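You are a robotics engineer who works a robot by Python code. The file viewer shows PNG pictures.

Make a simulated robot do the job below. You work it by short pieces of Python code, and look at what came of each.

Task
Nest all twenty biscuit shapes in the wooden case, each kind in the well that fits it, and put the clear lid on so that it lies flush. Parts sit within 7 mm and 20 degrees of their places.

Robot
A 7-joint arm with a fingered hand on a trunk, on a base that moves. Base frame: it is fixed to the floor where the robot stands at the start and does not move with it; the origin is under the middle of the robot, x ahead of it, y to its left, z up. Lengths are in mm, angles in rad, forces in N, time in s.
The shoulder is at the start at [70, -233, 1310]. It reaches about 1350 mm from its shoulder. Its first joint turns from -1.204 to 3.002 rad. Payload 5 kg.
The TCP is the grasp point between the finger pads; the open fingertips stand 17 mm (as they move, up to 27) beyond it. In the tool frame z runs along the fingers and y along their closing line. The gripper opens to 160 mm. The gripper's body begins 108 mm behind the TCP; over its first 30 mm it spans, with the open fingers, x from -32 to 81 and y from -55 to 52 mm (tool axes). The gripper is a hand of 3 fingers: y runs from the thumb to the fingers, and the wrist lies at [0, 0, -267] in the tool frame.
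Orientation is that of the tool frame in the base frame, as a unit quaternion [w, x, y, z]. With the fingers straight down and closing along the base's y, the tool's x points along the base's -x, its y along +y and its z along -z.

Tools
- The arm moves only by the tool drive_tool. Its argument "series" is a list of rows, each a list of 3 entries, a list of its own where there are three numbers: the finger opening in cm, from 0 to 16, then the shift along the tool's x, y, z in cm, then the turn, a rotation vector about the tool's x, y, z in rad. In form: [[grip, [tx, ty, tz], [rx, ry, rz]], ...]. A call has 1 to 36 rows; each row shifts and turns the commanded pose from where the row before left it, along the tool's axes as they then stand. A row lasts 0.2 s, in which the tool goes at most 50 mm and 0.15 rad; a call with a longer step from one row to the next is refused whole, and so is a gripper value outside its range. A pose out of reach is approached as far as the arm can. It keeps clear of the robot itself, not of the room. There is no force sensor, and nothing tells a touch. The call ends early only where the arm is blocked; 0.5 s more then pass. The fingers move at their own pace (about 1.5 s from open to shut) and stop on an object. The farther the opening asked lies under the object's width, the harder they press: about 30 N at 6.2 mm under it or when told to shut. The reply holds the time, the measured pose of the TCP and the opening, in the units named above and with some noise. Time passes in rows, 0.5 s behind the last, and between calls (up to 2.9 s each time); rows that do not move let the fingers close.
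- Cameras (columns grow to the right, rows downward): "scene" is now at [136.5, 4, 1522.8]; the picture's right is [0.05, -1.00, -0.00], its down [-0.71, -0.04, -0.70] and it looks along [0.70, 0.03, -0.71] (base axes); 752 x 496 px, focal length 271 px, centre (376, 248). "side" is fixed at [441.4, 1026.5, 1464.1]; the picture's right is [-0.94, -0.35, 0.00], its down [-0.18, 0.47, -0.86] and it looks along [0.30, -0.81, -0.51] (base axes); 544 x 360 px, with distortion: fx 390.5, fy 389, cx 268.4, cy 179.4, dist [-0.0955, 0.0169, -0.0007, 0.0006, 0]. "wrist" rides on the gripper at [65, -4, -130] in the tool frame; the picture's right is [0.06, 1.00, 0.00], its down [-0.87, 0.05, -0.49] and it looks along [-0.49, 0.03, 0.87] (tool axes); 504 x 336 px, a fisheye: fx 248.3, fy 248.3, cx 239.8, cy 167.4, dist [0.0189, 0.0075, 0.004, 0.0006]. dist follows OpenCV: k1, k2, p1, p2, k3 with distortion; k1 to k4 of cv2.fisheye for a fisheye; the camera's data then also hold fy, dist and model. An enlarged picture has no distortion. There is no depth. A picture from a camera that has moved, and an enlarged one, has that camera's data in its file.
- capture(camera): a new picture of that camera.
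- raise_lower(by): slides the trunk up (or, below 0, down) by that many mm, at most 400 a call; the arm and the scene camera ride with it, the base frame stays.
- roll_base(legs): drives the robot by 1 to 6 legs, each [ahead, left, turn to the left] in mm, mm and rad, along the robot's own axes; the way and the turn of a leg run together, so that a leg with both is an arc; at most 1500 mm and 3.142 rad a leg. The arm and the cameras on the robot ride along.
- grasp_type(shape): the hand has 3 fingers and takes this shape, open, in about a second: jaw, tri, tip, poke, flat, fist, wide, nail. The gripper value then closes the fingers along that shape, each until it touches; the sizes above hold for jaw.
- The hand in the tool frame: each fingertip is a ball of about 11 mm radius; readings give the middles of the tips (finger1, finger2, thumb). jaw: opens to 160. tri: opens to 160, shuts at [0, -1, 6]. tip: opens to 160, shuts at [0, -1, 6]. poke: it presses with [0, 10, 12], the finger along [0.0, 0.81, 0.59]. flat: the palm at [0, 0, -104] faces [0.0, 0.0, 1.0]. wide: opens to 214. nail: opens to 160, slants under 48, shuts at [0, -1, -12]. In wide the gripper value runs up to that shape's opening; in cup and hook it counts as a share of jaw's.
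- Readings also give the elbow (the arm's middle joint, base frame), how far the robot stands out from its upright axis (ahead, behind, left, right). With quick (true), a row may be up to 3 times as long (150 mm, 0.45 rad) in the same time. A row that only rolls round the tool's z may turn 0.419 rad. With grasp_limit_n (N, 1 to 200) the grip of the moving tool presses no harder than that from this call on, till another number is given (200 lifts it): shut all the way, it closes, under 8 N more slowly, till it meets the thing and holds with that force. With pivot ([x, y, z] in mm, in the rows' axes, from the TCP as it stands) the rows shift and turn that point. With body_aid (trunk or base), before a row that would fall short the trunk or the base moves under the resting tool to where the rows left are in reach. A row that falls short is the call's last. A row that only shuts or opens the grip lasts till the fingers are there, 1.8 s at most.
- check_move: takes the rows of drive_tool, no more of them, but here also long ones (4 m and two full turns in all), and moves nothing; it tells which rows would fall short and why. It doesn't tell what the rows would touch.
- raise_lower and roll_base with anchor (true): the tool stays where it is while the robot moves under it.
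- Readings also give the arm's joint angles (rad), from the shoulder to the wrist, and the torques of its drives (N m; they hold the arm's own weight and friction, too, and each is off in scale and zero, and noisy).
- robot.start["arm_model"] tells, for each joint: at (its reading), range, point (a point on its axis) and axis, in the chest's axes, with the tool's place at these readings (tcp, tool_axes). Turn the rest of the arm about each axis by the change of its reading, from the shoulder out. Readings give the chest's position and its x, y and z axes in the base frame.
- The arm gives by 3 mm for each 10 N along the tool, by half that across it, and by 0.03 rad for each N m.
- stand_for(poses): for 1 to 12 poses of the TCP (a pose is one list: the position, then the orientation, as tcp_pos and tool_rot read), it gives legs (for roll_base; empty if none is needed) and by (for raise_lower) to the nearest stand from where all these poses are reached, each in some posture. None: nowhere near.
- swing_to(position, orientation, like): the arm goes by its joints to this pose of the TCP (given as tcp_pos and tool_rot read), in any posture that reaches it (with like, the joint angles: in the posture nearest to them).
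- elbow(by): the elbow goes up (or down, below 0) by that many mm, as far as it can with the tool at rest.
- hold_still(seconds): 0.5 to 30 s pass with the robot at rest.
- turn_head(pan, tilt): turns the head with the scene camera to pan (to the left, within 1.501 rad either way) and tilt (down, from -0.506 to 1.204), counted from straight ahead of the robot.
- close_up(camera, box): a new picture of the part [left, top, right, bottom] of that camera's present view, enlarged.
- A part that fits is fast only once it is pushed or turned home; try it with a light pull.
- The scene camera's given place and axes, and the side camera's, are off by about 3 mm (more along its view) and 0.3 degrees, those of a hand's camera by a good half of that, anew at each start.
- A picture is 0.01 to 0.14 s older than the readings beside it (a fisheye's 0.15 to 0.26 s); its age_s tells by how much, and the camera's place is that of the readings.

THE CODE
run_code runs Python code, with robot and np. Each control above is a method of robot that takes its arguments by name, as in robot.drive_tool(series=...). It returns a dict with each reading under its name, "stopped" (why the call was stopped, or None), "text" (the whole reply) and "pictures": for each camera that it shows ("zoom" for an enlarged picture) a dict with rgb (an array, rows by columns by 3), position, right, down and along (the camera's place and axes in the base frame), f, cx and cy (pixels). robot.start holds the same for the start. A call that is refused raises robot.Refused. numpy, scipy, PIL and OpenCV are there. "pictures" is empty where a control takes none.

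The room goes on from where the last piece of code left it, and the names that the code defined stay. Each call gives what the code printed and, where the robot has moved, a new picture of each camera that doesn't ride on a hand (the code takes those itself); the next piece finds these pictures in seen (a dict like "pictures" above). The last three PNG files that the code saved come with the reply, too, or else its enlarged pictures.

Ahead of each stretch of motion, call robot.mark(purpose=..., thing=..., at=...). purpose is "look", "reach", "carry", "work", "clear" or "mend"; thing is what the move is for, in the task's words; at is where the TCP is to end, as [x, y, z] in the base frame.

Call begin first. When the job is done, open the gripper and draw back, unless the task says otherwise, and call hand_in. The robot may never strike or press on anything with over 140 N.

Request:
begin()

```text
The code runs in /workdir/runs/start0.
clock: 0.0
tcp_pos: [349.5, 328.8, 1170.7]
tool_rot: [-0.001, 0.0, 1.0, 0.0]
finger_gap: 160.0
shape: jaw
fingertips: [[14.3, 90.1, 6.6], [-15.2, 89.9, 7.6], [0.6, -92.4, 4.8]]
joint angles: [2.037, -0.258, -1.386, 1.944, -1.45, 0.436, 2.272]
joint torques: [34.1, 11.93, 18.94, -7.02, 0.18, -0.31, -0.12]
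elbow: [544.2, -55.1, 1556.3]
trunk travel left (down, up): [-700.0, 240.0]
robot x, y, heading: [2.4, 1.8, -0.001]
stands out: [649.0, 280.0, 432.0, 318.0]
chest position: [4.4, -0.0, 1310.0]
chest axes: [[1.0, 0.0, -0.0036], [0.0, 1.0, 0.0], [0.0036, 0.0, 1.0]]
head pan, tilt: [0.049, 0.789]
at 0 s; pictures: scene, side
```

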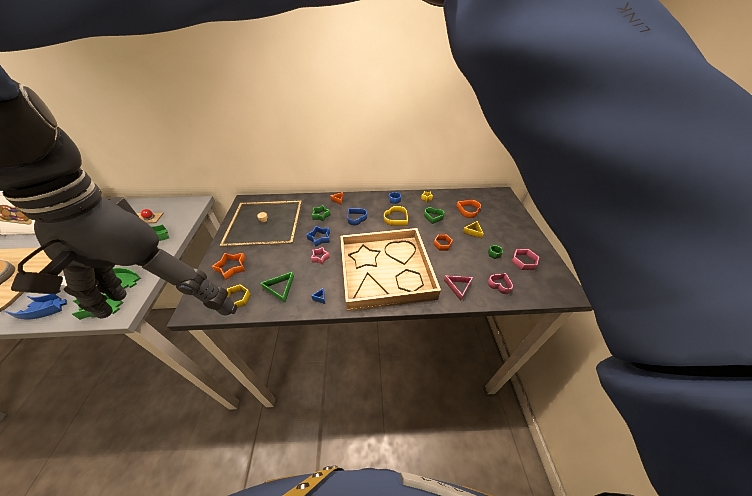

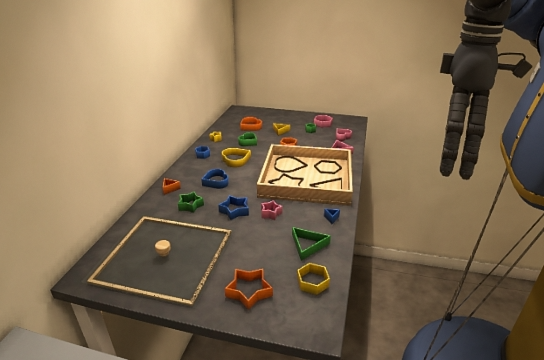

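```python
print(robot.start.keys())
for k,v in robot.start.items():
    if k not in ('pictures','text'): print(k,v)
for c,p in robot.start['pictures'].items():
    print(c,{k:(v if k!='rgb' else v.shape) for k,v in p.items()})
from PIL import Image
import cv2
def save(p,n):
    Image.fromarray(p['rgb'] if isinstance(p,dict) else p).save(n)
Z={}
def zoom(cam,box,name):
    r=robot.close_up(camera=cam,box=box)
    p=r['pictures']['zoom']; Z[name]=p; save(p,name+'.png')
    print(name,{k:(v if k!='rgb' else v.shape) for k,v in p.items()})
    return p
zoom('scene',[325,215,455,315],'case')
zoom('scene',[205,180,385,320],'left')
zoom('scene',[375,180,555,320],'right')
```

```text
dict_keys(['stopped', 'text', 'clock', 'tcp_pos', 'tool_rot', 'finger_gap', 'shape', 'fingertips', 'joint angles', 'joint torques', 'elbow', 'trunk travel left (down, up)', 'robot x, y, heading', 'stands out', 'chest position', 'chest axes', 'head pan, tilt', 'pictures', 'arm_model'])
stopped None
clock 0.0
tcp_pos [349.5, 328.8, 1170.7]
tool_rot [-0.001, 0.0, 1.0, 0.0]
finger_gap 160.0
shape jaw
fingertips [[14.3, 90.1, 6.6], [-15.2, 89.9, 7.6], [0.6, -92.4, 4.8]]
joint angles [2.037, -0.258, -1.386, 1.944, -1.45, 0.436, 2.272]
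joint torques [34.1, 11.93, 18.94, -7.02, 0.18, -0.31, -0.12]
elbow [544.2, -55.1, 1556.3]
trunk travel left (down, up) [-700.0, 240.0]
robot x, y, heading [2.4, 1.8, -0.001]
stands out [649.0, 280.0, 432.0, 318.0]
chest position [4.4, -0.0, 1310.0]
chest axes [[1.0, 0.0, -0.0036], [0.0, 1.0, 0.0], [0.0036, 0.0, 1.0]]
head pan, tilt [0.049, 0.789]
arm_model {'at': [2.03732, -0.25901, -1.38579, 1.94395, -1.44985, 0.43563, 2.27207], 'range': [[-1.15192, 2.96706], [-0.40143, 2.56563], [-2.56563, 2.56563], [0.03491, 2.51327], [-1.46608, 1.46608], [-2.00713, 2.00713], [-3.00197, 3.00197]], 'point': [[65.3, -145.3, 0.8], [65.3, -233.2, 0.8], [210.5, -190.1, 74.6], [537.6, -53.6, 248.6], [308.8, 304.1, 216.7], [339.7, 329.8, 131.4], [340.1, 329.8, 76.4]], 'axis': [[0.0, -1.0, 0.0], [0.4531, 0.0, -0.8915], [0.8618, 0.2561, 0.438], [-0.4033, -0.1778, 0.8976], [0.6902, 0.5849, 0.426], [-0.645, 0.7642, -0.004], [0.006, -0.0002, -1.0]], 'slides': [False, False, False, False, False, False, False], 'tcp': [341.3, 329.7, -135.3], 'tool_axes': [[-1.0, 0.0002, -0.006], [0.0002, 1.0, -0.0002], [0.006, -0.0002, -1.0]]}
scene {'position': array([ 136.5,    4. , 1522.8]), 'right': array([ 4.950e-02, -9.988e-01, -2.000e-04]), 'down': array([-0.711 , -0.0351, -0.7024]), 'along': array([ 0.7015,  0.0349, -0.7118]), 'f': 271.3, 'cx': 376.0, 'cy': 248.0, 'age_s': 0.084, 'rgb': (496, 752, 3)}
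wrist {'position': array([ 284.3,  325.7, 1300.9]), 'right': array([-6.200e-02,  9.981e-01, -3.000e-04]), 'down': array([0.8695, 0.0541, 0.4908]), 'along': array([ 0.4899,  0.0302, -0.8712]), 'f': 248.3, 'cx': 239.8, 'cy': 167.4, 'fy': 248.3, 'dist': array([0.0189, 0.0075, 0.004 , 0.0006]), 'model': 'fisheye', 'age_s': 0.18, 'rgb': (336, 504, 3)}
side {'position': array([ 441.4, 1026.5, 1464.1]), 'right': array([-0.9371, -0.3491,  0.    ]), 'down': array([-0.1766,  0.474 , -0.8626]), 'along': array([ 0.3012, -0.8083, -0.5059]), 'f': 390.5, 'cx': 268.4, 'cy': 179.4, 'fy': 389.0, 'dist': array([-0.0955,  0.0169, -0.0007,  0.0006,  0.    ]), 'model': 'radial', 'age_s': 0.074, 'rgb': (360, 544, 3)}
case {'position': array([ 136.5,    4. , 1522.8]), 'right': array([ 4.950e-02, -9.988e-01, -2.000e-04]), 'down': array([-0.711 , -0.0351, -0.7024]), 'along': array([ 0.7015,  0.0349, -0.7118]), 'f': 1345.5, 'cx': 306.6, 'cy': 163.7, 'age_s': 0.084, 'rgb': (496, 752, 3)}
left {'position': array([ 136.5,    4. , 1522.8]), 'right': array([ 4.950e-02, -9.988e-01, -2.000e-04]), 'down': array([-0.711 , -0.0351, -0.7024]), 'along': array([ 0.7015,  0.0349, -0.7118]), 'f': 961.1, 'cx': 663.0, 'cy': 240.9, 'age_s': 0.084, 'rgb': (496, 752, 3)}
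right {'position': array([ 136.5,    4. , 1522.8]), 'right': array([ 4.950e-02, -9.988e-01, -2.000e-04]), 'down': array([-0.711 , -0.0351, -0.7024]), 'along': array([ 0.7015,  0.0349, -0.7118]), 'f': 961.1, 'cx': 60.7, 'cy': 240.9, 'age_s': 0.084, 'rgb': (496, 752, 3)}
at 0 s; pictures: case.png, left.png, right.png
```

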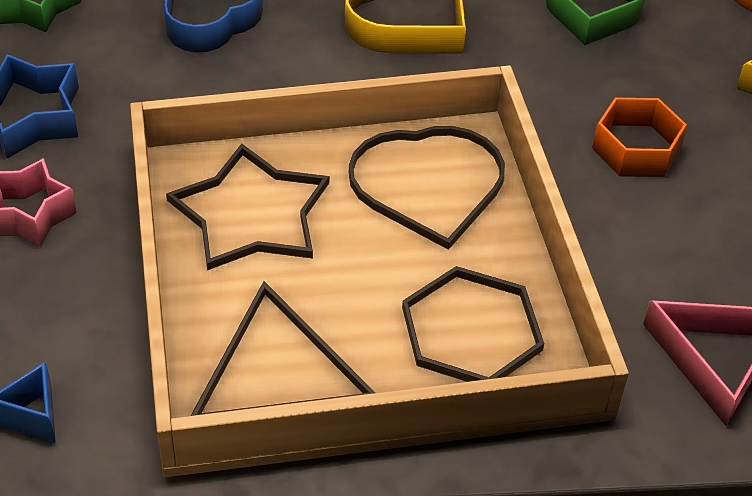

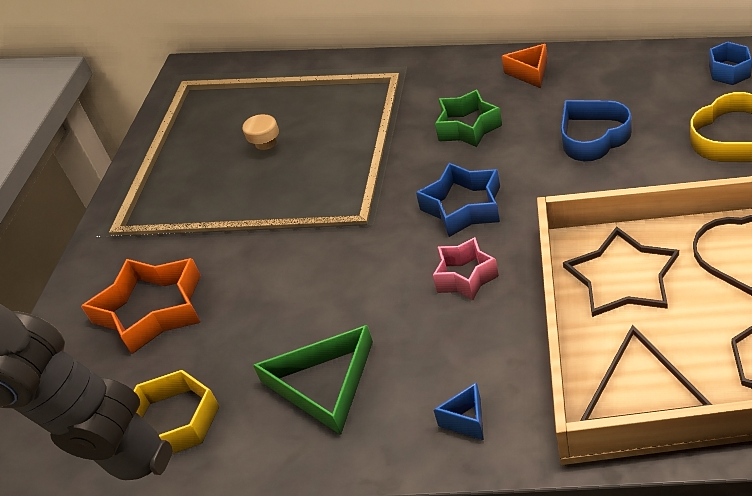

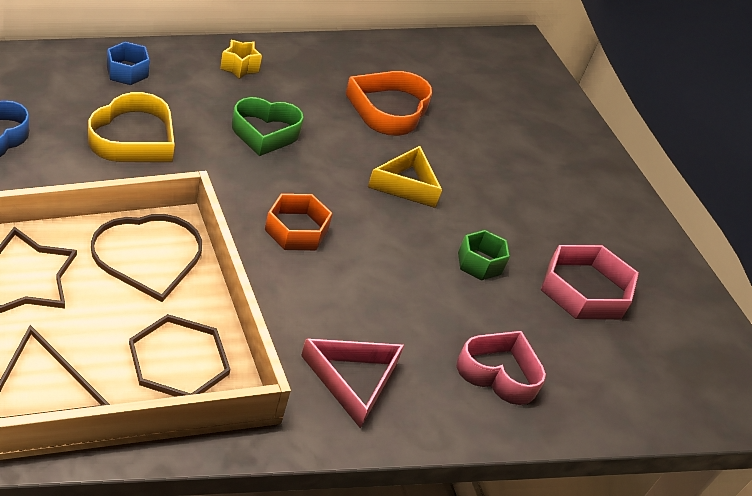

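```python
zoom('side',[245,130,365,210],'s_case')
zoom('side',[150,100,300,225],'s_far')
zoom('side',[70,190,350,320],'s_near')
```

```text
s_case {'position': array([ 441.4, 1026.5, 1464.1]), 'right': array([-0.9371, -0.3491,  0.    ]), 'down': array([-0.1766,  0.474 , -0.8626]), 'along': array([ 0.3012, -0.8083, -0.5059]), 'f': 1730.3, 'cx': 108.5, 'cy': 221.3, 'age_s': 0.074, 'rgb': (358, 544, 3)}
s_far {'position': array([ 441.4, 1026.5, 1464.1]), 'right': array([-0.9371, -0.3491,  0.    ]), 'down': array([-0.1766,  0.474 , -0.8626]), 'along': array([ 0.3012, -0.8083, -0.5059]), 'f': 1102.2, 'cx': 396.5, 'cy': 227.7, 'age_s': 0.074, 'rgb': (358, 544, 3)}
s_near {'position': array([ 441.4, 1026.5, 1464.1]), 'right': array([-0.9371, -0.3491,  0.    ]), 'down': array([-0.1766,  0.474 , -0.8626]), 'along': array([ 0.3012, -0.8083, -0.5059]), 'f': 734.2, 'cx': 387.9, 'cy': 31.0, 'age_s': 0.074, 'rgb': (358, 544, 3)}
at 0 s; pictures: s_case.png, s_far.png, s_near.png
```

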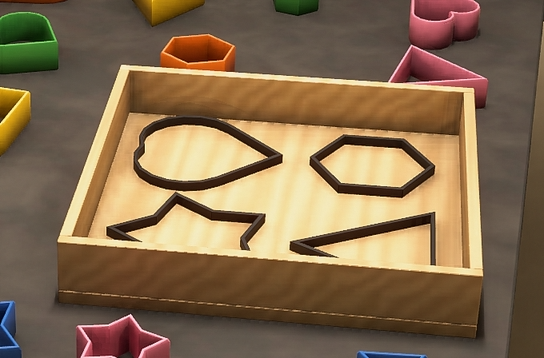

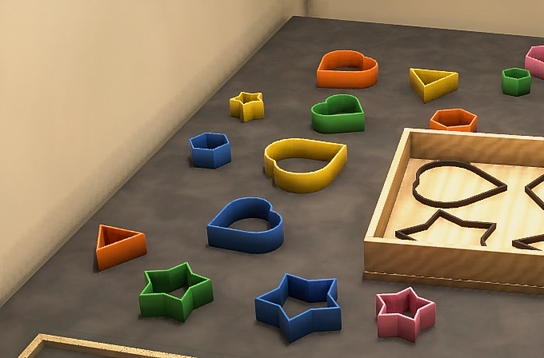

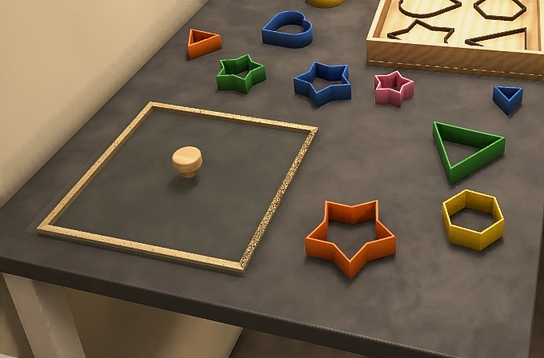

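```python
def ray(p,u,v):
    x=(u-p['cx'])/p['f']; y=(v-p['cy'])/p.get('fy',p['f'])
    m=p.get('model')
    if m=='fisheye':
        q=cv2.fisheye.undistortPoints(np.array([[[x,y]]],float),np.eye(3),np.array(p['dist'],float))[0,0]; x,y=q
    elif m=='radial':
        q=cv2.undistortPoints(np.array([[[x,y]]],float),np.eye(3),np.array(p['dist'],float))[0,0]; x,y=q
    d=np.array(p['along'])+x*np.array(p['right'])+y*np.array(p['down'])
    return np.array(p['position'],float),d/np.linalg.norm(d)
def onz(p,u,v,z):
    o,d=ray(p,u,v); return o+d*(z-o[2])/d[2]
def tri(*obs):
    A=np.zeros((3,3));b=np.zeros(3);R=[]
    for p,u,v in obs:
        o,d=ray(p,u,v); M=np.eye(3)-np.outer(d,d); A+=M;b+=M@o;R.append((o,M))
    X=np.linalg.solve(A,b)
    return X,[np.linalg.norm(M@(X-o)) for o,M in R]
def proj(p,X):
    X=np.atleast_2d(X)-np.array(p['position'])
    z=X@np.array(p['along']); x=X@np.array(p['right'])/z; y=X@np.array(p['down'])/z
    m=p.get('model')
    if m=='fisheye':
        r=np.hypot(x,y)+1e-12; th=np.arctan(r); k=p['dist']; td=th*(1+k[0]*th**2+k[1]*th**4+k[2]*th**6+k[3]*th**8); x=x*td/r;y=y*td/r
    elif m=='radial':
        k1,k2,p1,p2,k3=p['dist']; r2=x*x+y*y; c=1+k1*r2+k2*r2*r2+k3*r2**3
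        x,y=x*c+2*p1*x*y+p2*(r2+2*x*x), y*c+p1*(r2+2*y*y)+2*p2*x*y
    return np.stack([p['cx']+p['f']*x,p['cy']+p.get('fy',p['f'])*y],-1)
np.set_printoptions(precision=2,suppress=True,linewidth=160)
c,s=Z['case'],Z['s_case']
for a,b in [((131,102),(58,238)),((511,66),(121,65)),((628,374),(474,89)),((158,432),(483,270)),((164,477),(476,337)),((450,246),(283,156)),((264,283),(290,242)),((328,178),(176,193))]:
    print(tri((c,*a),(s,*b)))
l,n=Z['left'],Z['s_near']
for a,b in [((110,232),(243,264)),((368,219),(319,128)),((399,73),(151,102)),((181,81),(37,228)),((260,126),(187,156)),((254,366),(450,166)),((369,326),(433,123)),((339,417),(505,138))]:
    print(tri((l,*a),(n,*b)))
```

```text
(array([800.39, 156.6 , 901.29]), [np.float64(1.1063433928812372), np.float64(1.106343392881326)])
(array([ 853.05, -103.59,  898.59]), [np.float64(1.2904370564201364), np.float64(1.2904370564200947)])
(array([ 592.34, -154.41,  899.09]), [np.float64(1.068214058172664), np.float64(1.0682140581726574)])
(array([540.21, 104.62, 902.56]), [np.float64(0.1278622259724647), np.float64(0.12786222597261157)])
(array([540.22, 105.39, 854.66]), [np.float64(1.1960190991812825), np.float64(1.1960190991813695)])
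(array([711.01, -59.75, 867.81]), [np.float64(0.8185498396143567), np.float64(0.8185498396143704)])
(array([673.72,  57.69, 868.73]), [np.float64(0.7387613785897847), np.float64(0.7387613785899972)])
(array([766.35,  21.12, 869.07]), [np.float64(1.1577219335903133), np.float64(1.1577219335902933)])
(array([771.76, 573.69, 864.3 ]), [np.float64(0.4752994654296373), np.float64(0.4752994654297815)])
(array([801.02, 329.43, 860.49]), [np.float64(3.0418454608991077), np.float64(3.0418454608991263)])
(array([1045.86,  358.11,  860.19]), [np.float64(2.4852839902366286), np.float64(2.485283990236195)])
(array([1017.15,  605.11,  861.64]), [np.float64(1.7915329065619823), np.float64(1.7915329065619847)])
(array([909.24, 466.92, 887.48]), [np.float64(1.4483429178990748), np.float64(1.4483429178993423)])
(array([607.13, 368.04, 880.81]), [np.float64(0.5865451918967204), np.float64(0.5865451918968171)])
(array([655.67, 286.13, 875.36]), [np.float64(1.8680826986801191), np.float64(1.8680826986802226)])
(array([560.66, 284.99, 876.27]), [np.float64(2.100542560161245), np.float64(2.100542560161492)])
at 0 s; pictures: none, as the robot has not moved
```

```python
P0={ # name: scene px
'S_orange':(229,264),'S_blue':(319,235),'S_green':(321,213),'S_pink':(320,255),'S_yellow':(427,196),
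'H_yellow':(396,215),'H_orange':(469,207),'H_blue':(357,215),'H_green':(434,214),'H_pink':(500,282),
'T_green':(278,285),'T_pink':(459,285),'T_yellow':(473,229),'T_blue':(319,296),'T_orange':(337,197),
'X_pink':(526,258),'X_yellow':(236,295),'X_orange':(443,241),'X_green':(495,251),'X_blue':(395,197)}
sc0=robot.start['pictures']['scene']; sd0=robot.start['pictures']['side']
def zq(cam,box): return robot.close_up(camera=cam,box=[float(b) for b in box])['pictures']['zoom']
ZS={};ZD={};XY0={}
for k,(u,v) in P0.items():
    X=onz(sc0,u,v,866); XY0[k]=X
    ZS[k]=zq('scene',[u-45,v-30,u+45,v+30])
    a,b=proj(sd0,X)[0]
    ZD[k]=zq('side',[a-39,b-26,a+39,b+26])
    print(k,X,ZS[k]['f'],ZD[k]['f'])
def crop(p,X,w,h):
    a,b=proj(p,X)[0]; return cv2.getRectSubPix(p['rgb'],(w,h),(float(a),float(b)))
ks=list(P0)
save(np.vstack([np.hstack([crop(ZS[k],XY0[k],360,300) for k in ks[i*5:i*5+5]]) for i in range(4)]),'m1.png')
save(np.vstack([np.hstack([crop(ZD[k],XY0[k],360,300) for k in ks[i*5:i*5+5]]) for i in range(4)]),'m2.png')
```

```text
S_orange [688.33 504.6  866.  ] 2242.5 2601.1
S_blue [838.89 242.69 866.  ] 2242.5 2666.3
S_green [964.65 259.8  866.  ] 2242.5 2653.0
S_pink [742.06 220.11 866.  ] 2242.5 2670.7
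S_yellow [1100.39 -162.28  866.  ] 2242.5 2653.0
H_yellow [966.58 -32.13 866.  ] 2242.5 2670.7
H_orange [1032.07 -323.66  866.  ] 2242.5 2653.0
H_blue [959.16 118.42 866.  ] 2242.5 2666.3
H_green [ 980.05 -179.44  866.  ] 2242.5 2661.8
H_pink [ 657.9  -345.79  866.  ] 2242.5 2644.2
T_green [613.66 321.94 866.  ] 2242.5 2639.8
T_pink [ 640.43 -220.    866.  ] 2242.5 2657.4
T_yellow [ 898.67 -312.91  866.  ] 2242.5 2661.8
T_blue [580.61 191.4  866.  ] 2242.5 2653.0
T_orange [1074.62  213.68  866.  ] 2242.5 2644.2
X_pink [ 762.02 -457.69  866.  ] 2242.5 2644.2
X_yellow [572.16 432.92 866.  ] 2242.5 2605.4
X_orange [ 829.6  -195.63  866.  ] 2242.5 2666.3
X_green [ 789.37 -364.34  866.  ] 2242.5 2653.0
X_blue [1086.54  -28.23  866.  ] 2242.5 2657.4
at 0 s; pictures: m1.png, m2.png
```

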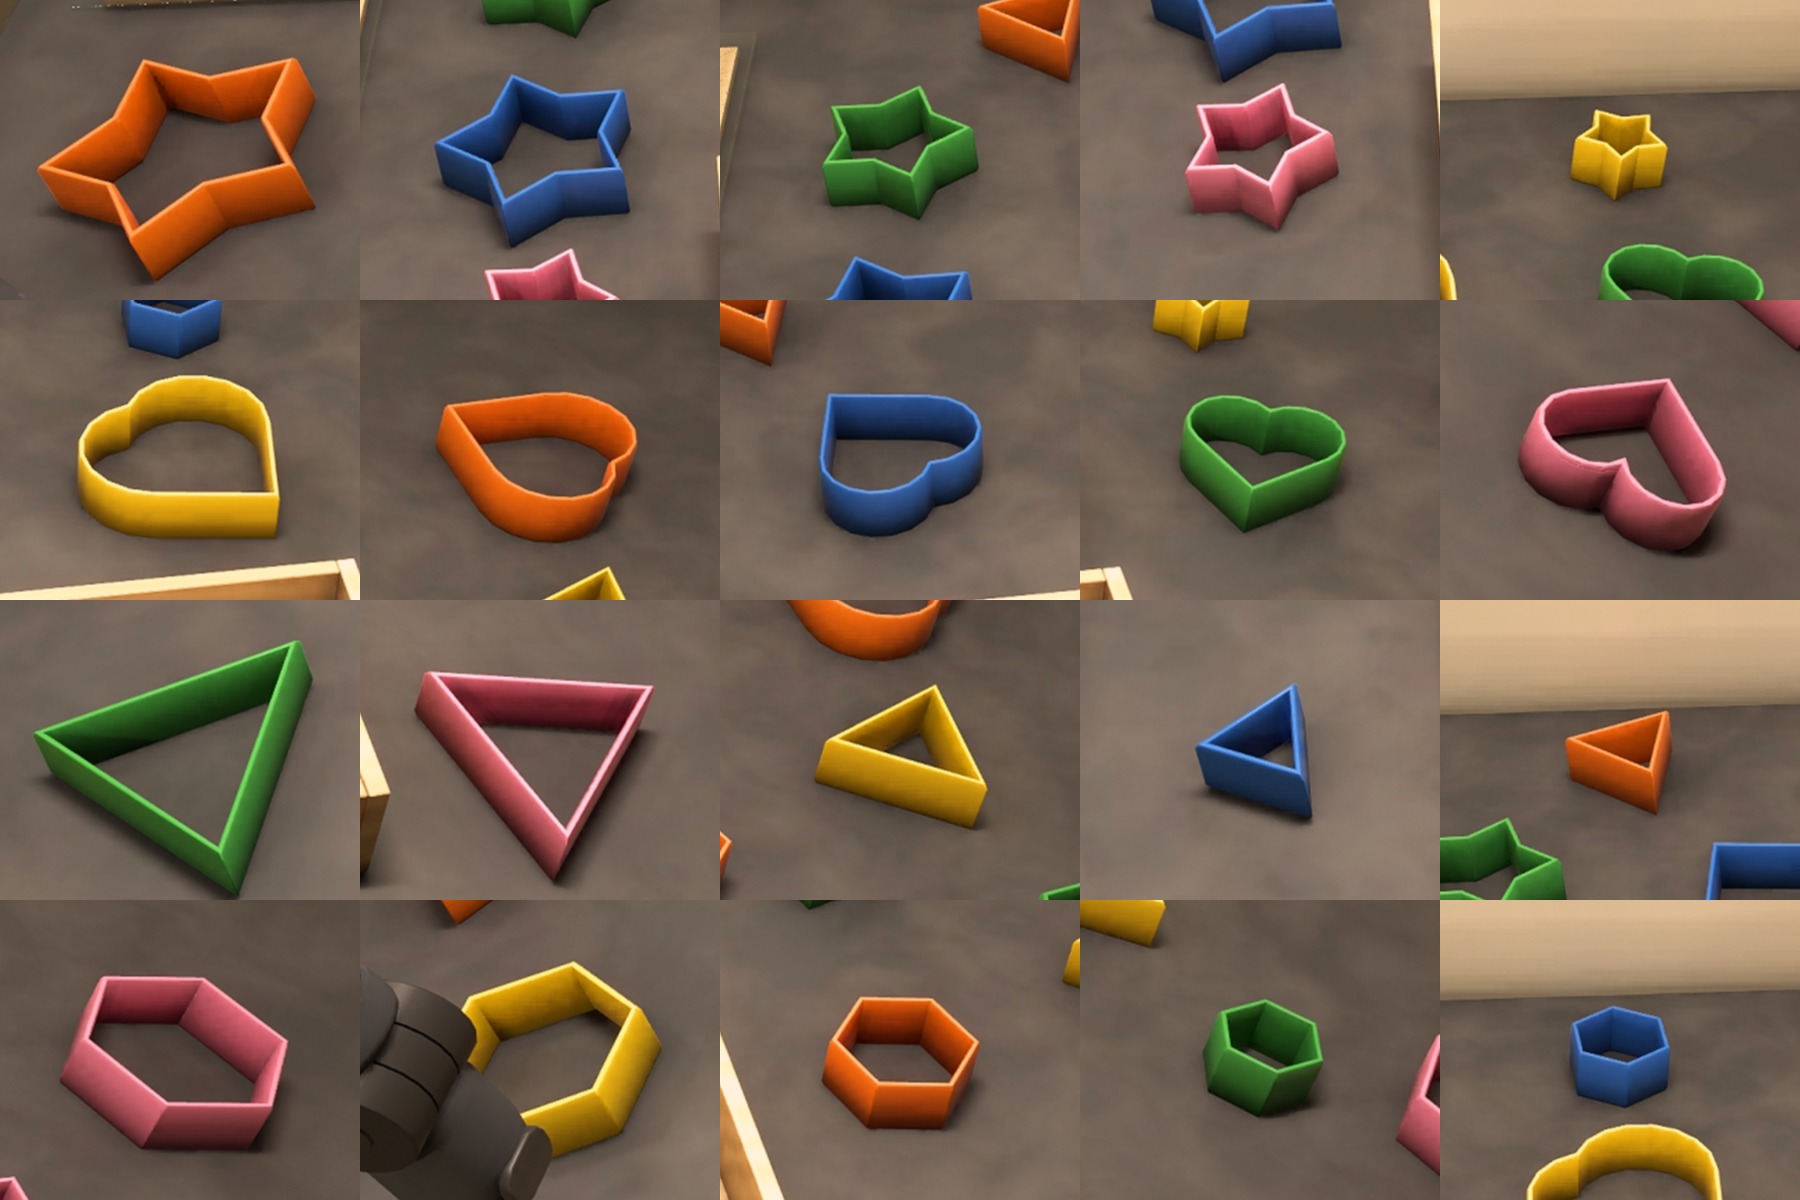

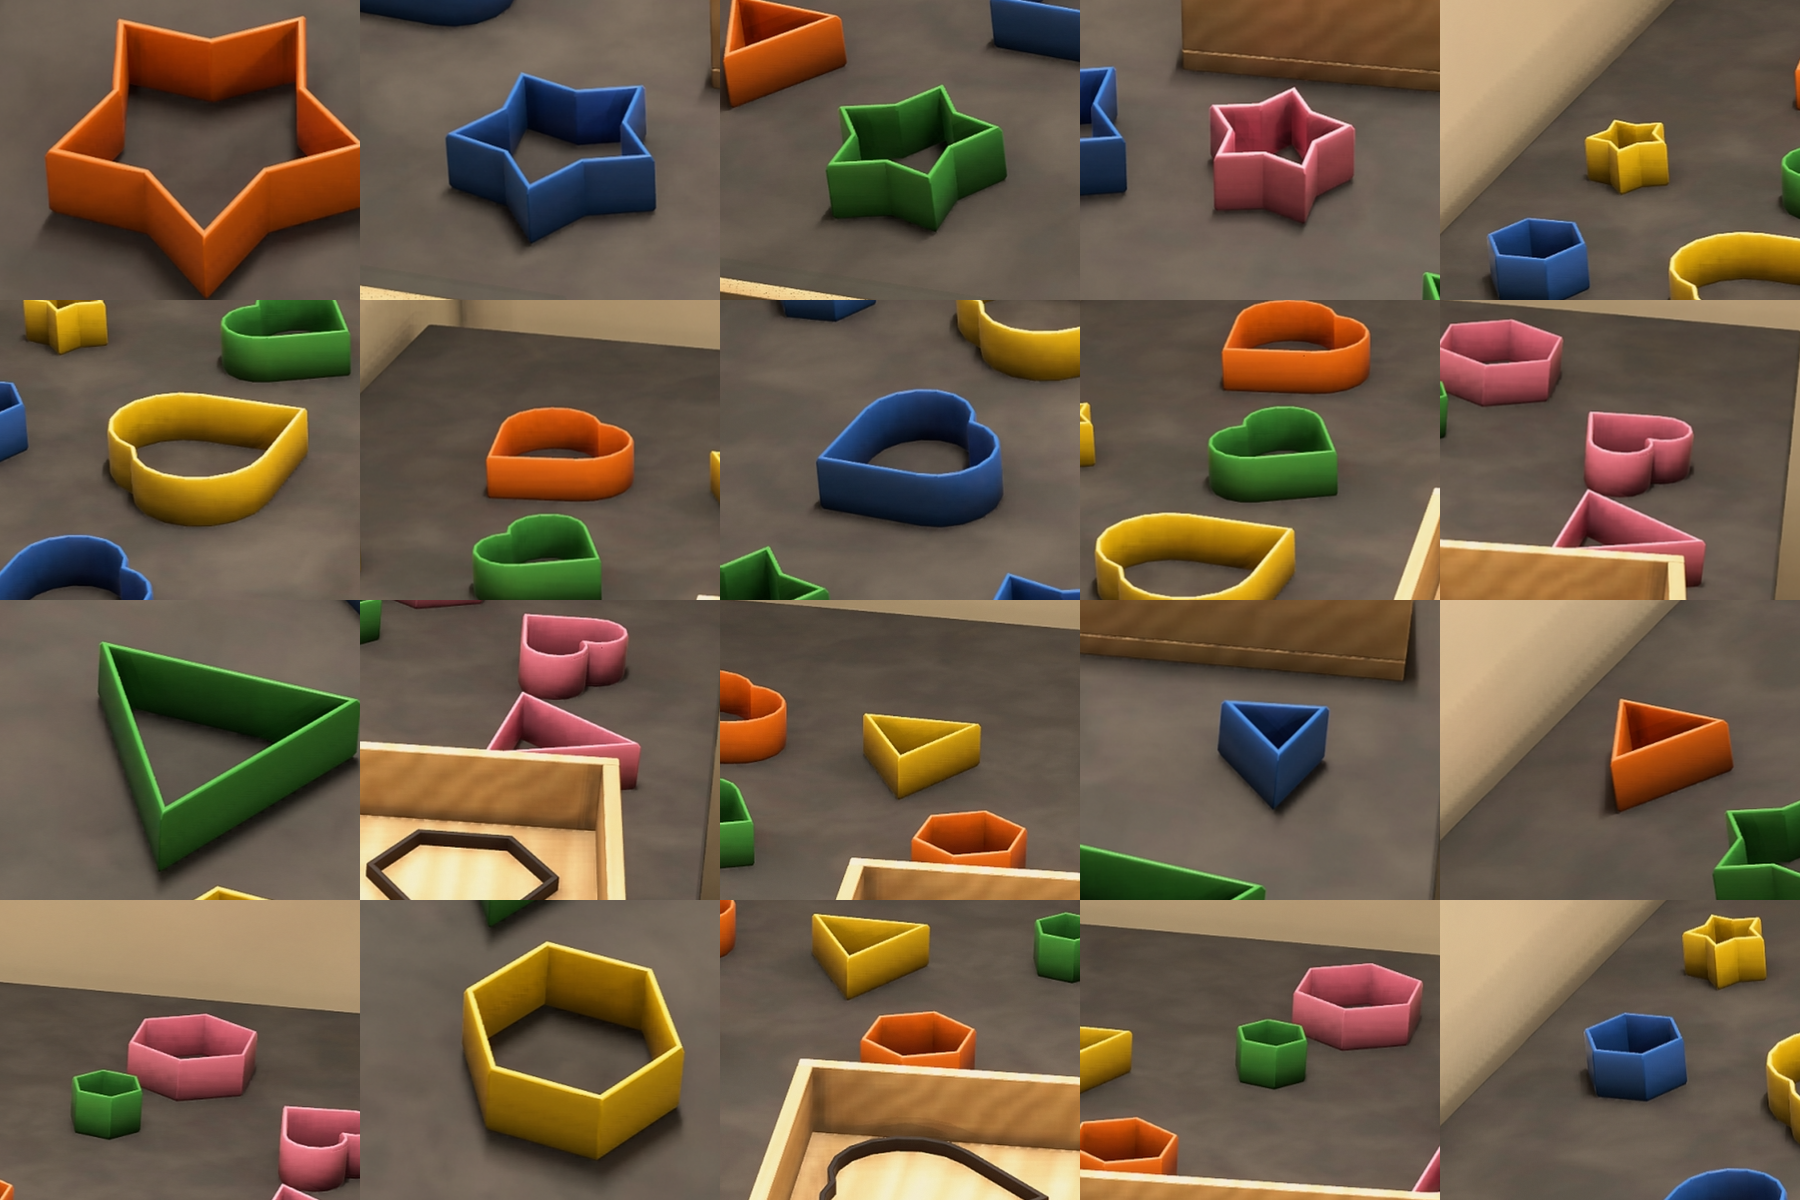

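```python
from scipy.optimize import least_squares
from scipy.ndimage import map_coordinates, gaussian_filter1d
from scipy.spatial.transform import Rotation as Rot
def outline(kind,s):
    if kind=='S':
        a=np.arange(10)*np.pi/5; r=np.where(np.arange(10)%2==0,s[0],s[1]); return np.c_[r*np.cos(a),r*np.sin(a)]
    if kind=='T':
        a=np.arange(3)*2*np.pi/3; return s[0]*np.c_[np.cos(a),np.sin(a)]
    if kind=='X':
        a=np.arange(6)*np.pi/3; return s[0]*np.c_[np.cos(a),np.sin(a)]
    if kind=='H': # tip along +x ; lobes centred at (0,+-a), radius r, tip at L
        a,r,L=s; d=np.hypot(L,a); base=np.arctan2(-a,L); t0=base+np.arccos(min(r/d,.999))
        t1=np.pi+np.arcsin(min(a/r,.999)); t=np.linspace(t0,t1,12)
        up=np.c_[r*np.cos(t),a+r*np.sin(t)]; up[-1,1]=0
        return np.vstack([[L,0],up,(up*[1,-1])[-2::-1]])
def inset(P,t):
    e=np.roll(P,-1,0)-P; e/=np.linalg.norm(e,axis=1)[:,None]; n=np.c_[-e[:,1],e[:,0]]; n0=np.roll(n,1,0)
    return P+t*(n+n0)/(1+(n*n0).sum(1))[:,None]
def R2(a): return np.array([[np.cos(a),-np.sin(a)],[np.sin(a),np.cos(a)]])
def verts(kind,s,x,y,th,z0,h,t=2.0):
    P=outline(kind,s); Q=inset(P,t); P=P@R2(th).T+[x,y]; Q=Q@R2(th).T+[x,y]; n=len(P)
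    f=lambda A,z:np.c_[A,np.full(n,z)]
    return np.vstack([f(P,z0+h),f(Q,z0+h),f(P,z0),f(Q,z0)])
def sil(p,V,ss=2):
    n=len(V)//4; uv=proj(p,V); H,W=p['rgb'].shape[:2]; m=np.zeros((H*ss,W*ss),np.uint8)
    U=np.round(((uv+.5)*ss-.5)*16).astype(np.int32)
    for i in range(n):
        j=(i+1)%n
        for a,b in((0,n),(0,2*n),(n,3*n),(2*n,3*n)):
            cv2.fillConvexPoly(m,U[[a+i,a+j,b+j,b+i]],1,cv2.LINE_8,4)
    return m
HUE={'orange':(21,12,.55),'yellow':(46,10,.5),'green':(105,45,.33),'blue':(215,35,.25),'pink':(350,18,.27)}
def score(rgb,col,smin=None):
    hsv=cv2.cvtColor(cv2.GaussianBlur(rgb.astype(np.float32)/255,(0,0),.7),cv2.COLOR_RGB2HSV)
    h0,w,s0=HUE[col]; s0=smin or s0
    dh=np.abs((hsv[...,0]-h0+180)%360-180)
    return np.clip((w*1.3-dh)/(.6*w),0,1)*np.clip((hsv[...,1]-s0)/.25+.5,0,1)*np.clip((hsv[...,2]-.04)/.06,0,1)
def edges(n):
    E=[]
    for i in range(n):
        j=(i+1)%n
        E+=[(k*n+i,k*n+j) for k in range(4)]+[(i,2*n+i),(n+i,3*n+i)]
    return np.array(E)
def matches(p,V,sc,rng,step=4,valid=None):
    n=len(V)//4; E=edges(n); uv=proj(p,V); m=sil(p,V); H,W=sc.shape
    I=[];T=[]
    for a,b in E:
        L=np.linalg.norm(uv[a]-uv[b]); k=int(min(L,600)/step)
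        for t in (np.arange(k)+.5)/max(k,1): I.append((a,b));T.append(t)
    I=np.array(I);T=np.array(T)[:,None]
    X=V[I[:,0]]*(1-T)+V[I[:,1]]*T; q=proj(p,X); d=proj(p,X+.001*(V[I[:,1]]-V[I[:,0]]))-q; d/=np.linalg.norm(d,axis=1)[:,None]; N=np.c_[-d[:,1],d[:,0]]
    g=lambda w:map_coordinates(m,[(w[:,1]+.5)*2-.5,(w[:,0]+.5)*2-.5],order=0)
    A=g(q+1.2*N);B=g(q-1.2*N); ok=(A!=B)&(q[:,0]>3)&(q[:,0]<W-4)&(q[:,1]>3)&(q[:,1]<H-4)
    N[A>B]*=-1; I,T,q,N=I[ok],T[ok],q[ok],N[ok]
    s=np.arange(-rng-2,rng+2.01,.5); w=q[:,None]+s[None,:,None]*N[:,None]
    pr=map_coordinates(sc,[w[...,1],w[...,0]],order=1,mode='nearest'); gr=-gaussian_filter1d(pr,1.6,axis=1,order=1,mode='nearest')
    gw=gr*(1-.4*(s/(rng+2))**2); k=np.clip(gw.argmax(1),1,len(s)-2); r=np.arange(len(k))
    y0,y1,y2=gr[r,k-1],gr[r,k],gr[r,k+1]; off=s[k]+.5*np.clip(.5*(y0-y2)/(y0-2*y1+y2-1e-9),-1,1)
    ok=(y1>.06)&(np.abs(off)<rng+1); tq=q+off[:,None]*N
    if valid is not None:
        o=tq+3*N; ok&=map_coordinates(valid,[o[:,1],o[:,0]],order=0,mode='nearest')>0
    return I[ok],T[ok],tq[ok],N[ok]
def resid(p,V,M):
    I,T,q,N=M; return ((proj(p,V[I[:,0]]*(1-T)+V[I[:,1]]*T)-q)*N).sum(1)
def fit(views,Vf,x0,rngs=(14,9,6,4,3),prior=None):
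    x=np.array(x0,float)
    for rng in rngs:
        Ms=[matches(v[0],Vf(x),v[1],rng,valid=v[2] if len(v)>2 else None) for v in views]
        f=lambda y:np.concatenate([resid(v[0],Vf(y),M) for v,M in zip(views,Ms)]+([prior(y)] if prior else []))
        r=least_squares(f,x,loss='cauchy' if rng<7 else 'soft_l1',f_scale=max(.7,rng/5),x_scale='jac'); x=r.x
    return x,np.median(np.abs(r.fun)),len(r.fun),Ms
def draw(p,V,img=None,col=(255,255,255),rings=(0,2)):
    img=p['rgb'].copy() if img is None else img; n=len(V)//4
    for k in rings:
        W=V[k*n:(k+1)*n]; W2=np.roll(W,-1,0); D=np.vstack([W[i]+(W2[i]-W[i])*np.arange(4)[:,None]/4 for i in range(n)])
        cv2.polylines(img,[np.round(proj(p,D)*16).astype(np.int32)],True,col,1,cv2.LINE_AA,4)
    return img
SYM={'S':2*np.pi/5,'T':2*np.pi/3,'X':np.pi/3,'H':2*np.pi}
def coarse(k):
    kind,col=k.split('_'); p=ZS[k]; sc=score(p['rgb'],col); m=(sc>.5).astype(np.uint8)
    n,lab,st,cen=cv2.connectedComponentsWithStats(m); c=proj(p,XY0[k])[0]
    i=min([i for i in range(1,n) if st[i,4]>800],key=lambda i:np.linalg.norm(cen[i]-c)); m=(lab==i)
    X=onz(p,st[i,0]+st[i,2]/2,st[i,1]+st[i,3]/2,866); best=(0,)
    ps=dict(p); ps.update(rgb=p['rgb'][::4,::4],f=p['f']/4,cx=p['cx']/4,cy=p['cy']/4); ms=m[::4,::4]
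    for R in np.arange(18,68,3.):
        s={'S':[R,.58*R],'T':[R],'X':[R],'H':[15,max(R-15,16),1.414*max(R-15,16)+15]}[kind]
        for th in np.arange(0,SYM[kind],np.radians(8)):
            x,y=X[:2]
            for it in range(2):
                V=verts(kind,s,x,y,th,853,25); uv=proj(p,V); Y=onz(p,*((uv.min(0)+uv.max(0))/2),866); x+=X[0]-Y[0]; y+=X[1]-Y[1]
            mm=sil(ps,verts(kind,s,x,y,th,853,25),1)>0; iou=(mm&ms).sum()/(mm|ms).sum()
            if iou>best[0]: best=(iou,x,y,th,s)
    return best
F={}
import time;t0=time.time()
for k in ks:
    kind,col=k.split('_'); b=coarse(k)
    Vf=lambda q:verts(kind,q[4:],q[0],q[1],q[2],853,q[3])
    x,e,n,_=fit([(ZS[k],score(ZS[k]['rgb'],col))],Vf,[b[1],b[2],b[3],25,*b[4]],rngs=(14,12,9,6,4,3))
    F[k]=x; print(k,round(b[0],2),x,round(e,2),n)
print(time.time()-t0)
def crop2(p,img,X,w=360,h=300):
    a,b=proj(p,X)[0]; return cv2.getRectSubPix(img,(w,h),(float(a),float(b)))
VV=lambda k:verts(k[0],F[k][4:],*F[k][:3],853,F[k][3])
save(np.vstack([np.hstack([crop2(ZS[k],draw(ZS[k],VV(k)),XY0[k]) for k in ks[i*5:i*5+5]]) for i in range(4)]),'m1.png')
```

```text
S_orange 0.93 [685.03 498.14   0.69  26.07  51.42  30.82] 0.59 330
S_blue 0.85 [835.34 240.6    0.48  25.32  44.11  26.82] 0.27 227
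S_green 0.89 [962.66 261.65   1.07  26.02  37.6   22.5 ] 0.3 167
S_pink 0.5 [762.51 228.74   1.04  -0.    28.27  17.51] 0.15 204
S_yellow 0.93 [1098.17 -161.55    0.53   23.07   24.61   15.82] 0.35 79
H_yellow 0.4 [975.09 -39.53   3.6   23.75  -0.28  33.46  78.15] 0.46 101
H_orange 0.94 [1019.57 -328.71    1.03   26.33   14.08   30.51   58.44] 0.27 211
H_blue 0.86 [949.14 116.47   0.82  25.19  15.28  25.8   52.16] 0.32 219
H_green 0.93 [ 979.87 -180.21    2.91   26.1    15.5    21.76   46.11] 0.28 193
H_pink 0.89 [ 649.24 -343.48    5.67   26.18   15.52   17.8    40.09] 0.46 226
T_green 0.89 [609.16 315.89   1.56  25.82  55.16] 0.16 320
T_pink 0.44 [ 640.23 -221.5     1.02   22.5    48.36] 0.23 275
T_yellow 0.88 [ 894.4  -317.15    1.68   24.01   39.61] 0.35 152
T_blue 0.91 [578.98 188.04   1.81  24.79  23.35] 0.2 123
T_orange 0.93 [1065.98  207.11    1.56   23.9    31.92] 0.23 94
X_pink 0.93 [ 755.6  -452.71    0.56   26.39   39.8 ] 0.25 257
X_yellow 0.4 [575.98 429.68  -0.02  24.03  25.13] 0.13 61
X_orange 0.86 [ 822.08 -194.87    0.54   23.94   30.7 ] 0.38 173
X_green 0.95 [ 785.29 -364.18    0.91   25.93   21.4 ] 0.23 115
X_blue 0.93 [1081.41  -27.87    0.17   25.67   25.95] 0.27 97
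15.752699613571167
at 0 s; pictures: m1.png
```

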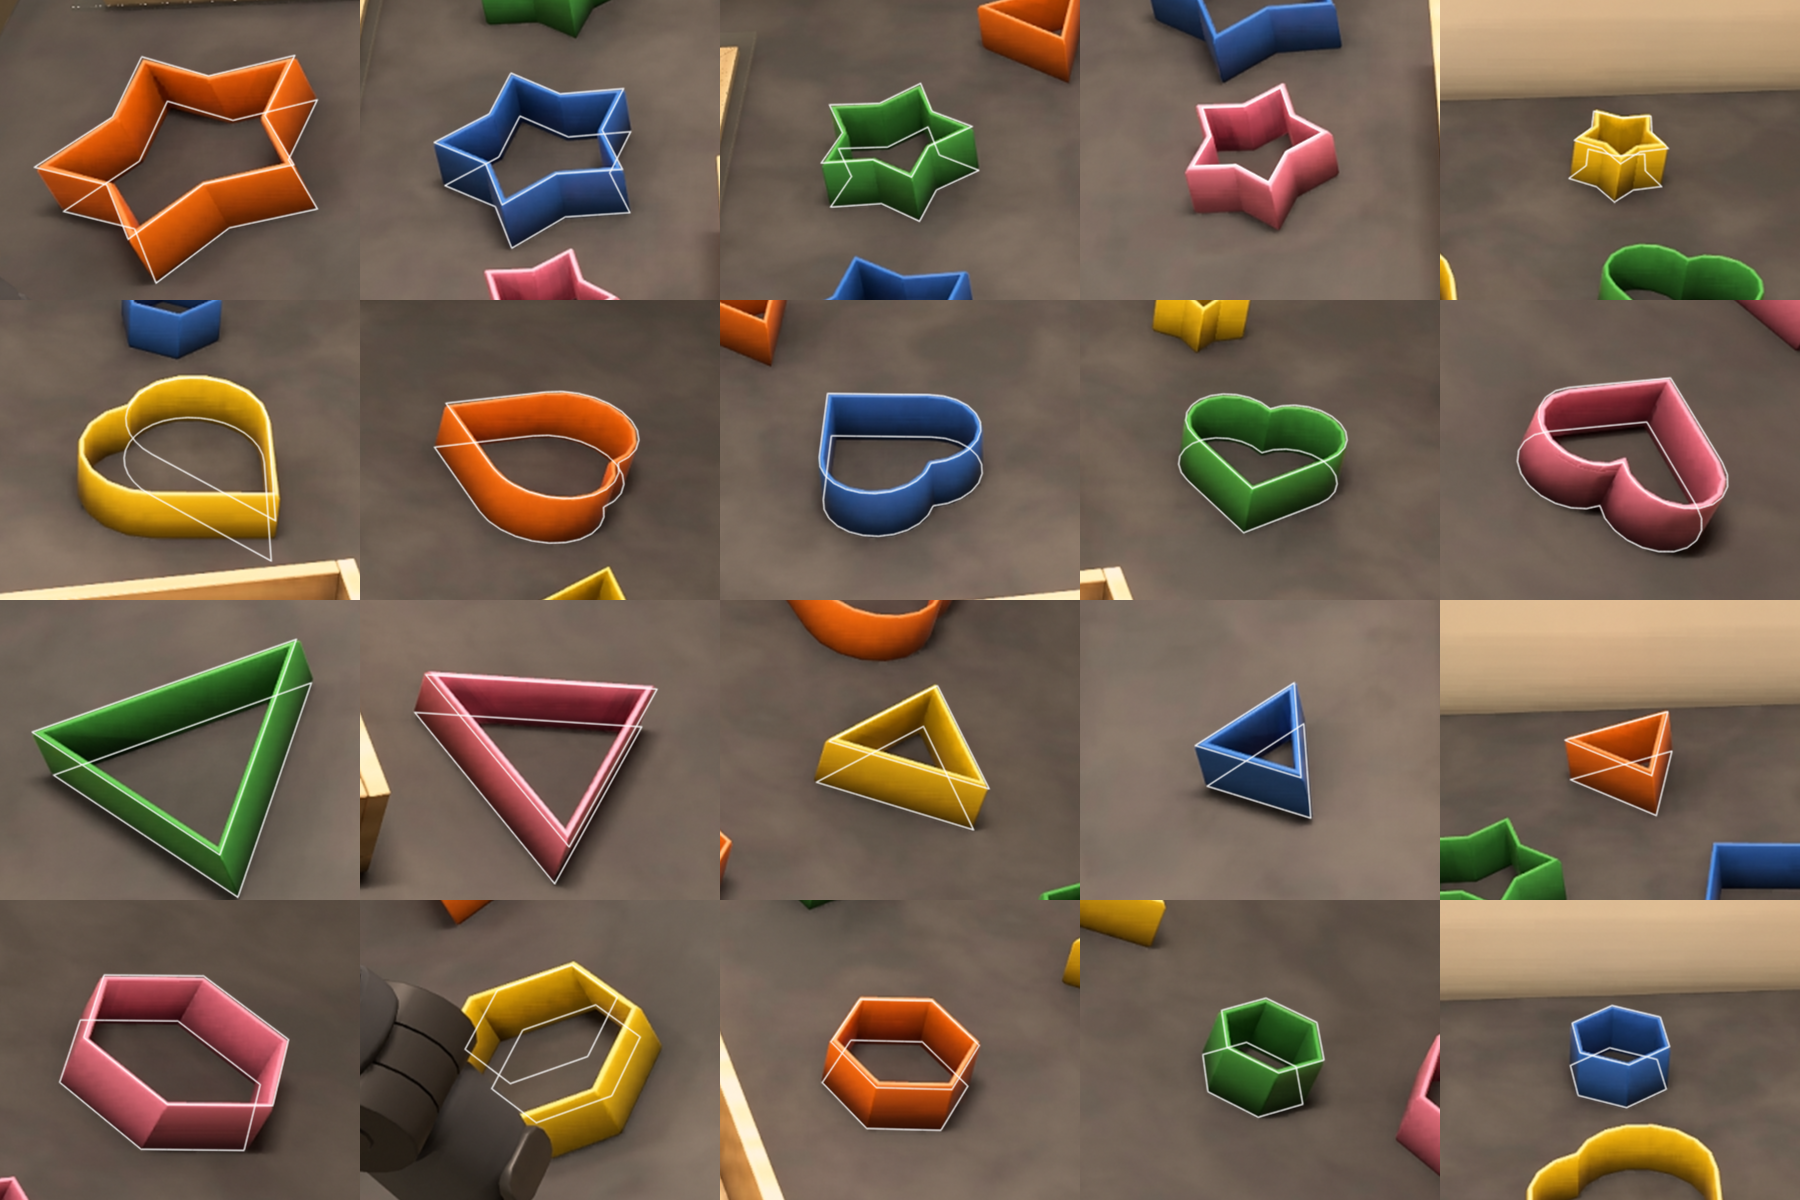

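```python
ZC={}
ZC['star']=zq('scene',[340,238,394,274]); ZC['heart']=zq('scene',[374,234,428,270]); ZC['tri']=zq('scene',[343,266,397,302]); ZC['hex']=zq('scene',[385,263,439,299])
save(np.vstack([np.hstack([ZC['star']['rgb'],ZC['heart']['rgb']]),np.hstack([ZC['tri']['rgb'],ZC['hex']['rgb']])]),'m1.png')
ZC['hand']=zq('side',[400,20,544,200]); 
w=robot.capture(camera='wrist')['pictures']['wrist']
save(np.hstack([cv2.resize(ZC['hand']['rgb'],(816,537)),cv2.resize(w['rgb'],(806,537))]),'m2.png')
ZC['lid']=zq('scene',[212,192,312,254]); ZC['lid_s']=zq('side',[80,205,240,312]); ZC['knob_s']=zq('side',[140,232,185,262]);ZC['lidc_s']=zq('side',[165,280,210,310])
a=np.zeros((496+358,752+544,3),np.uint8); a[:496,:752]=ZC['lid']['rgb']; a[:358,752:]=ZC['lid_s']['rgb'];a[496:,:544]=ZC['knob_s']['rgb'];a[496:,752:]=ZC['lidc_s']['rgb']
save(a,'m3.png')
for k in ZC: print(k,ZC[k]['f'])
```

```text
star 3737.5
heart 3737.5
tri 3737.5
hex 3737.5
hand 729.0
lid 2040.0
lid_s 1247.8
knob_s 4511.6
lidc_s 4411.9
at 0 s; pictures: m1.png, m2.png, m3.png
```

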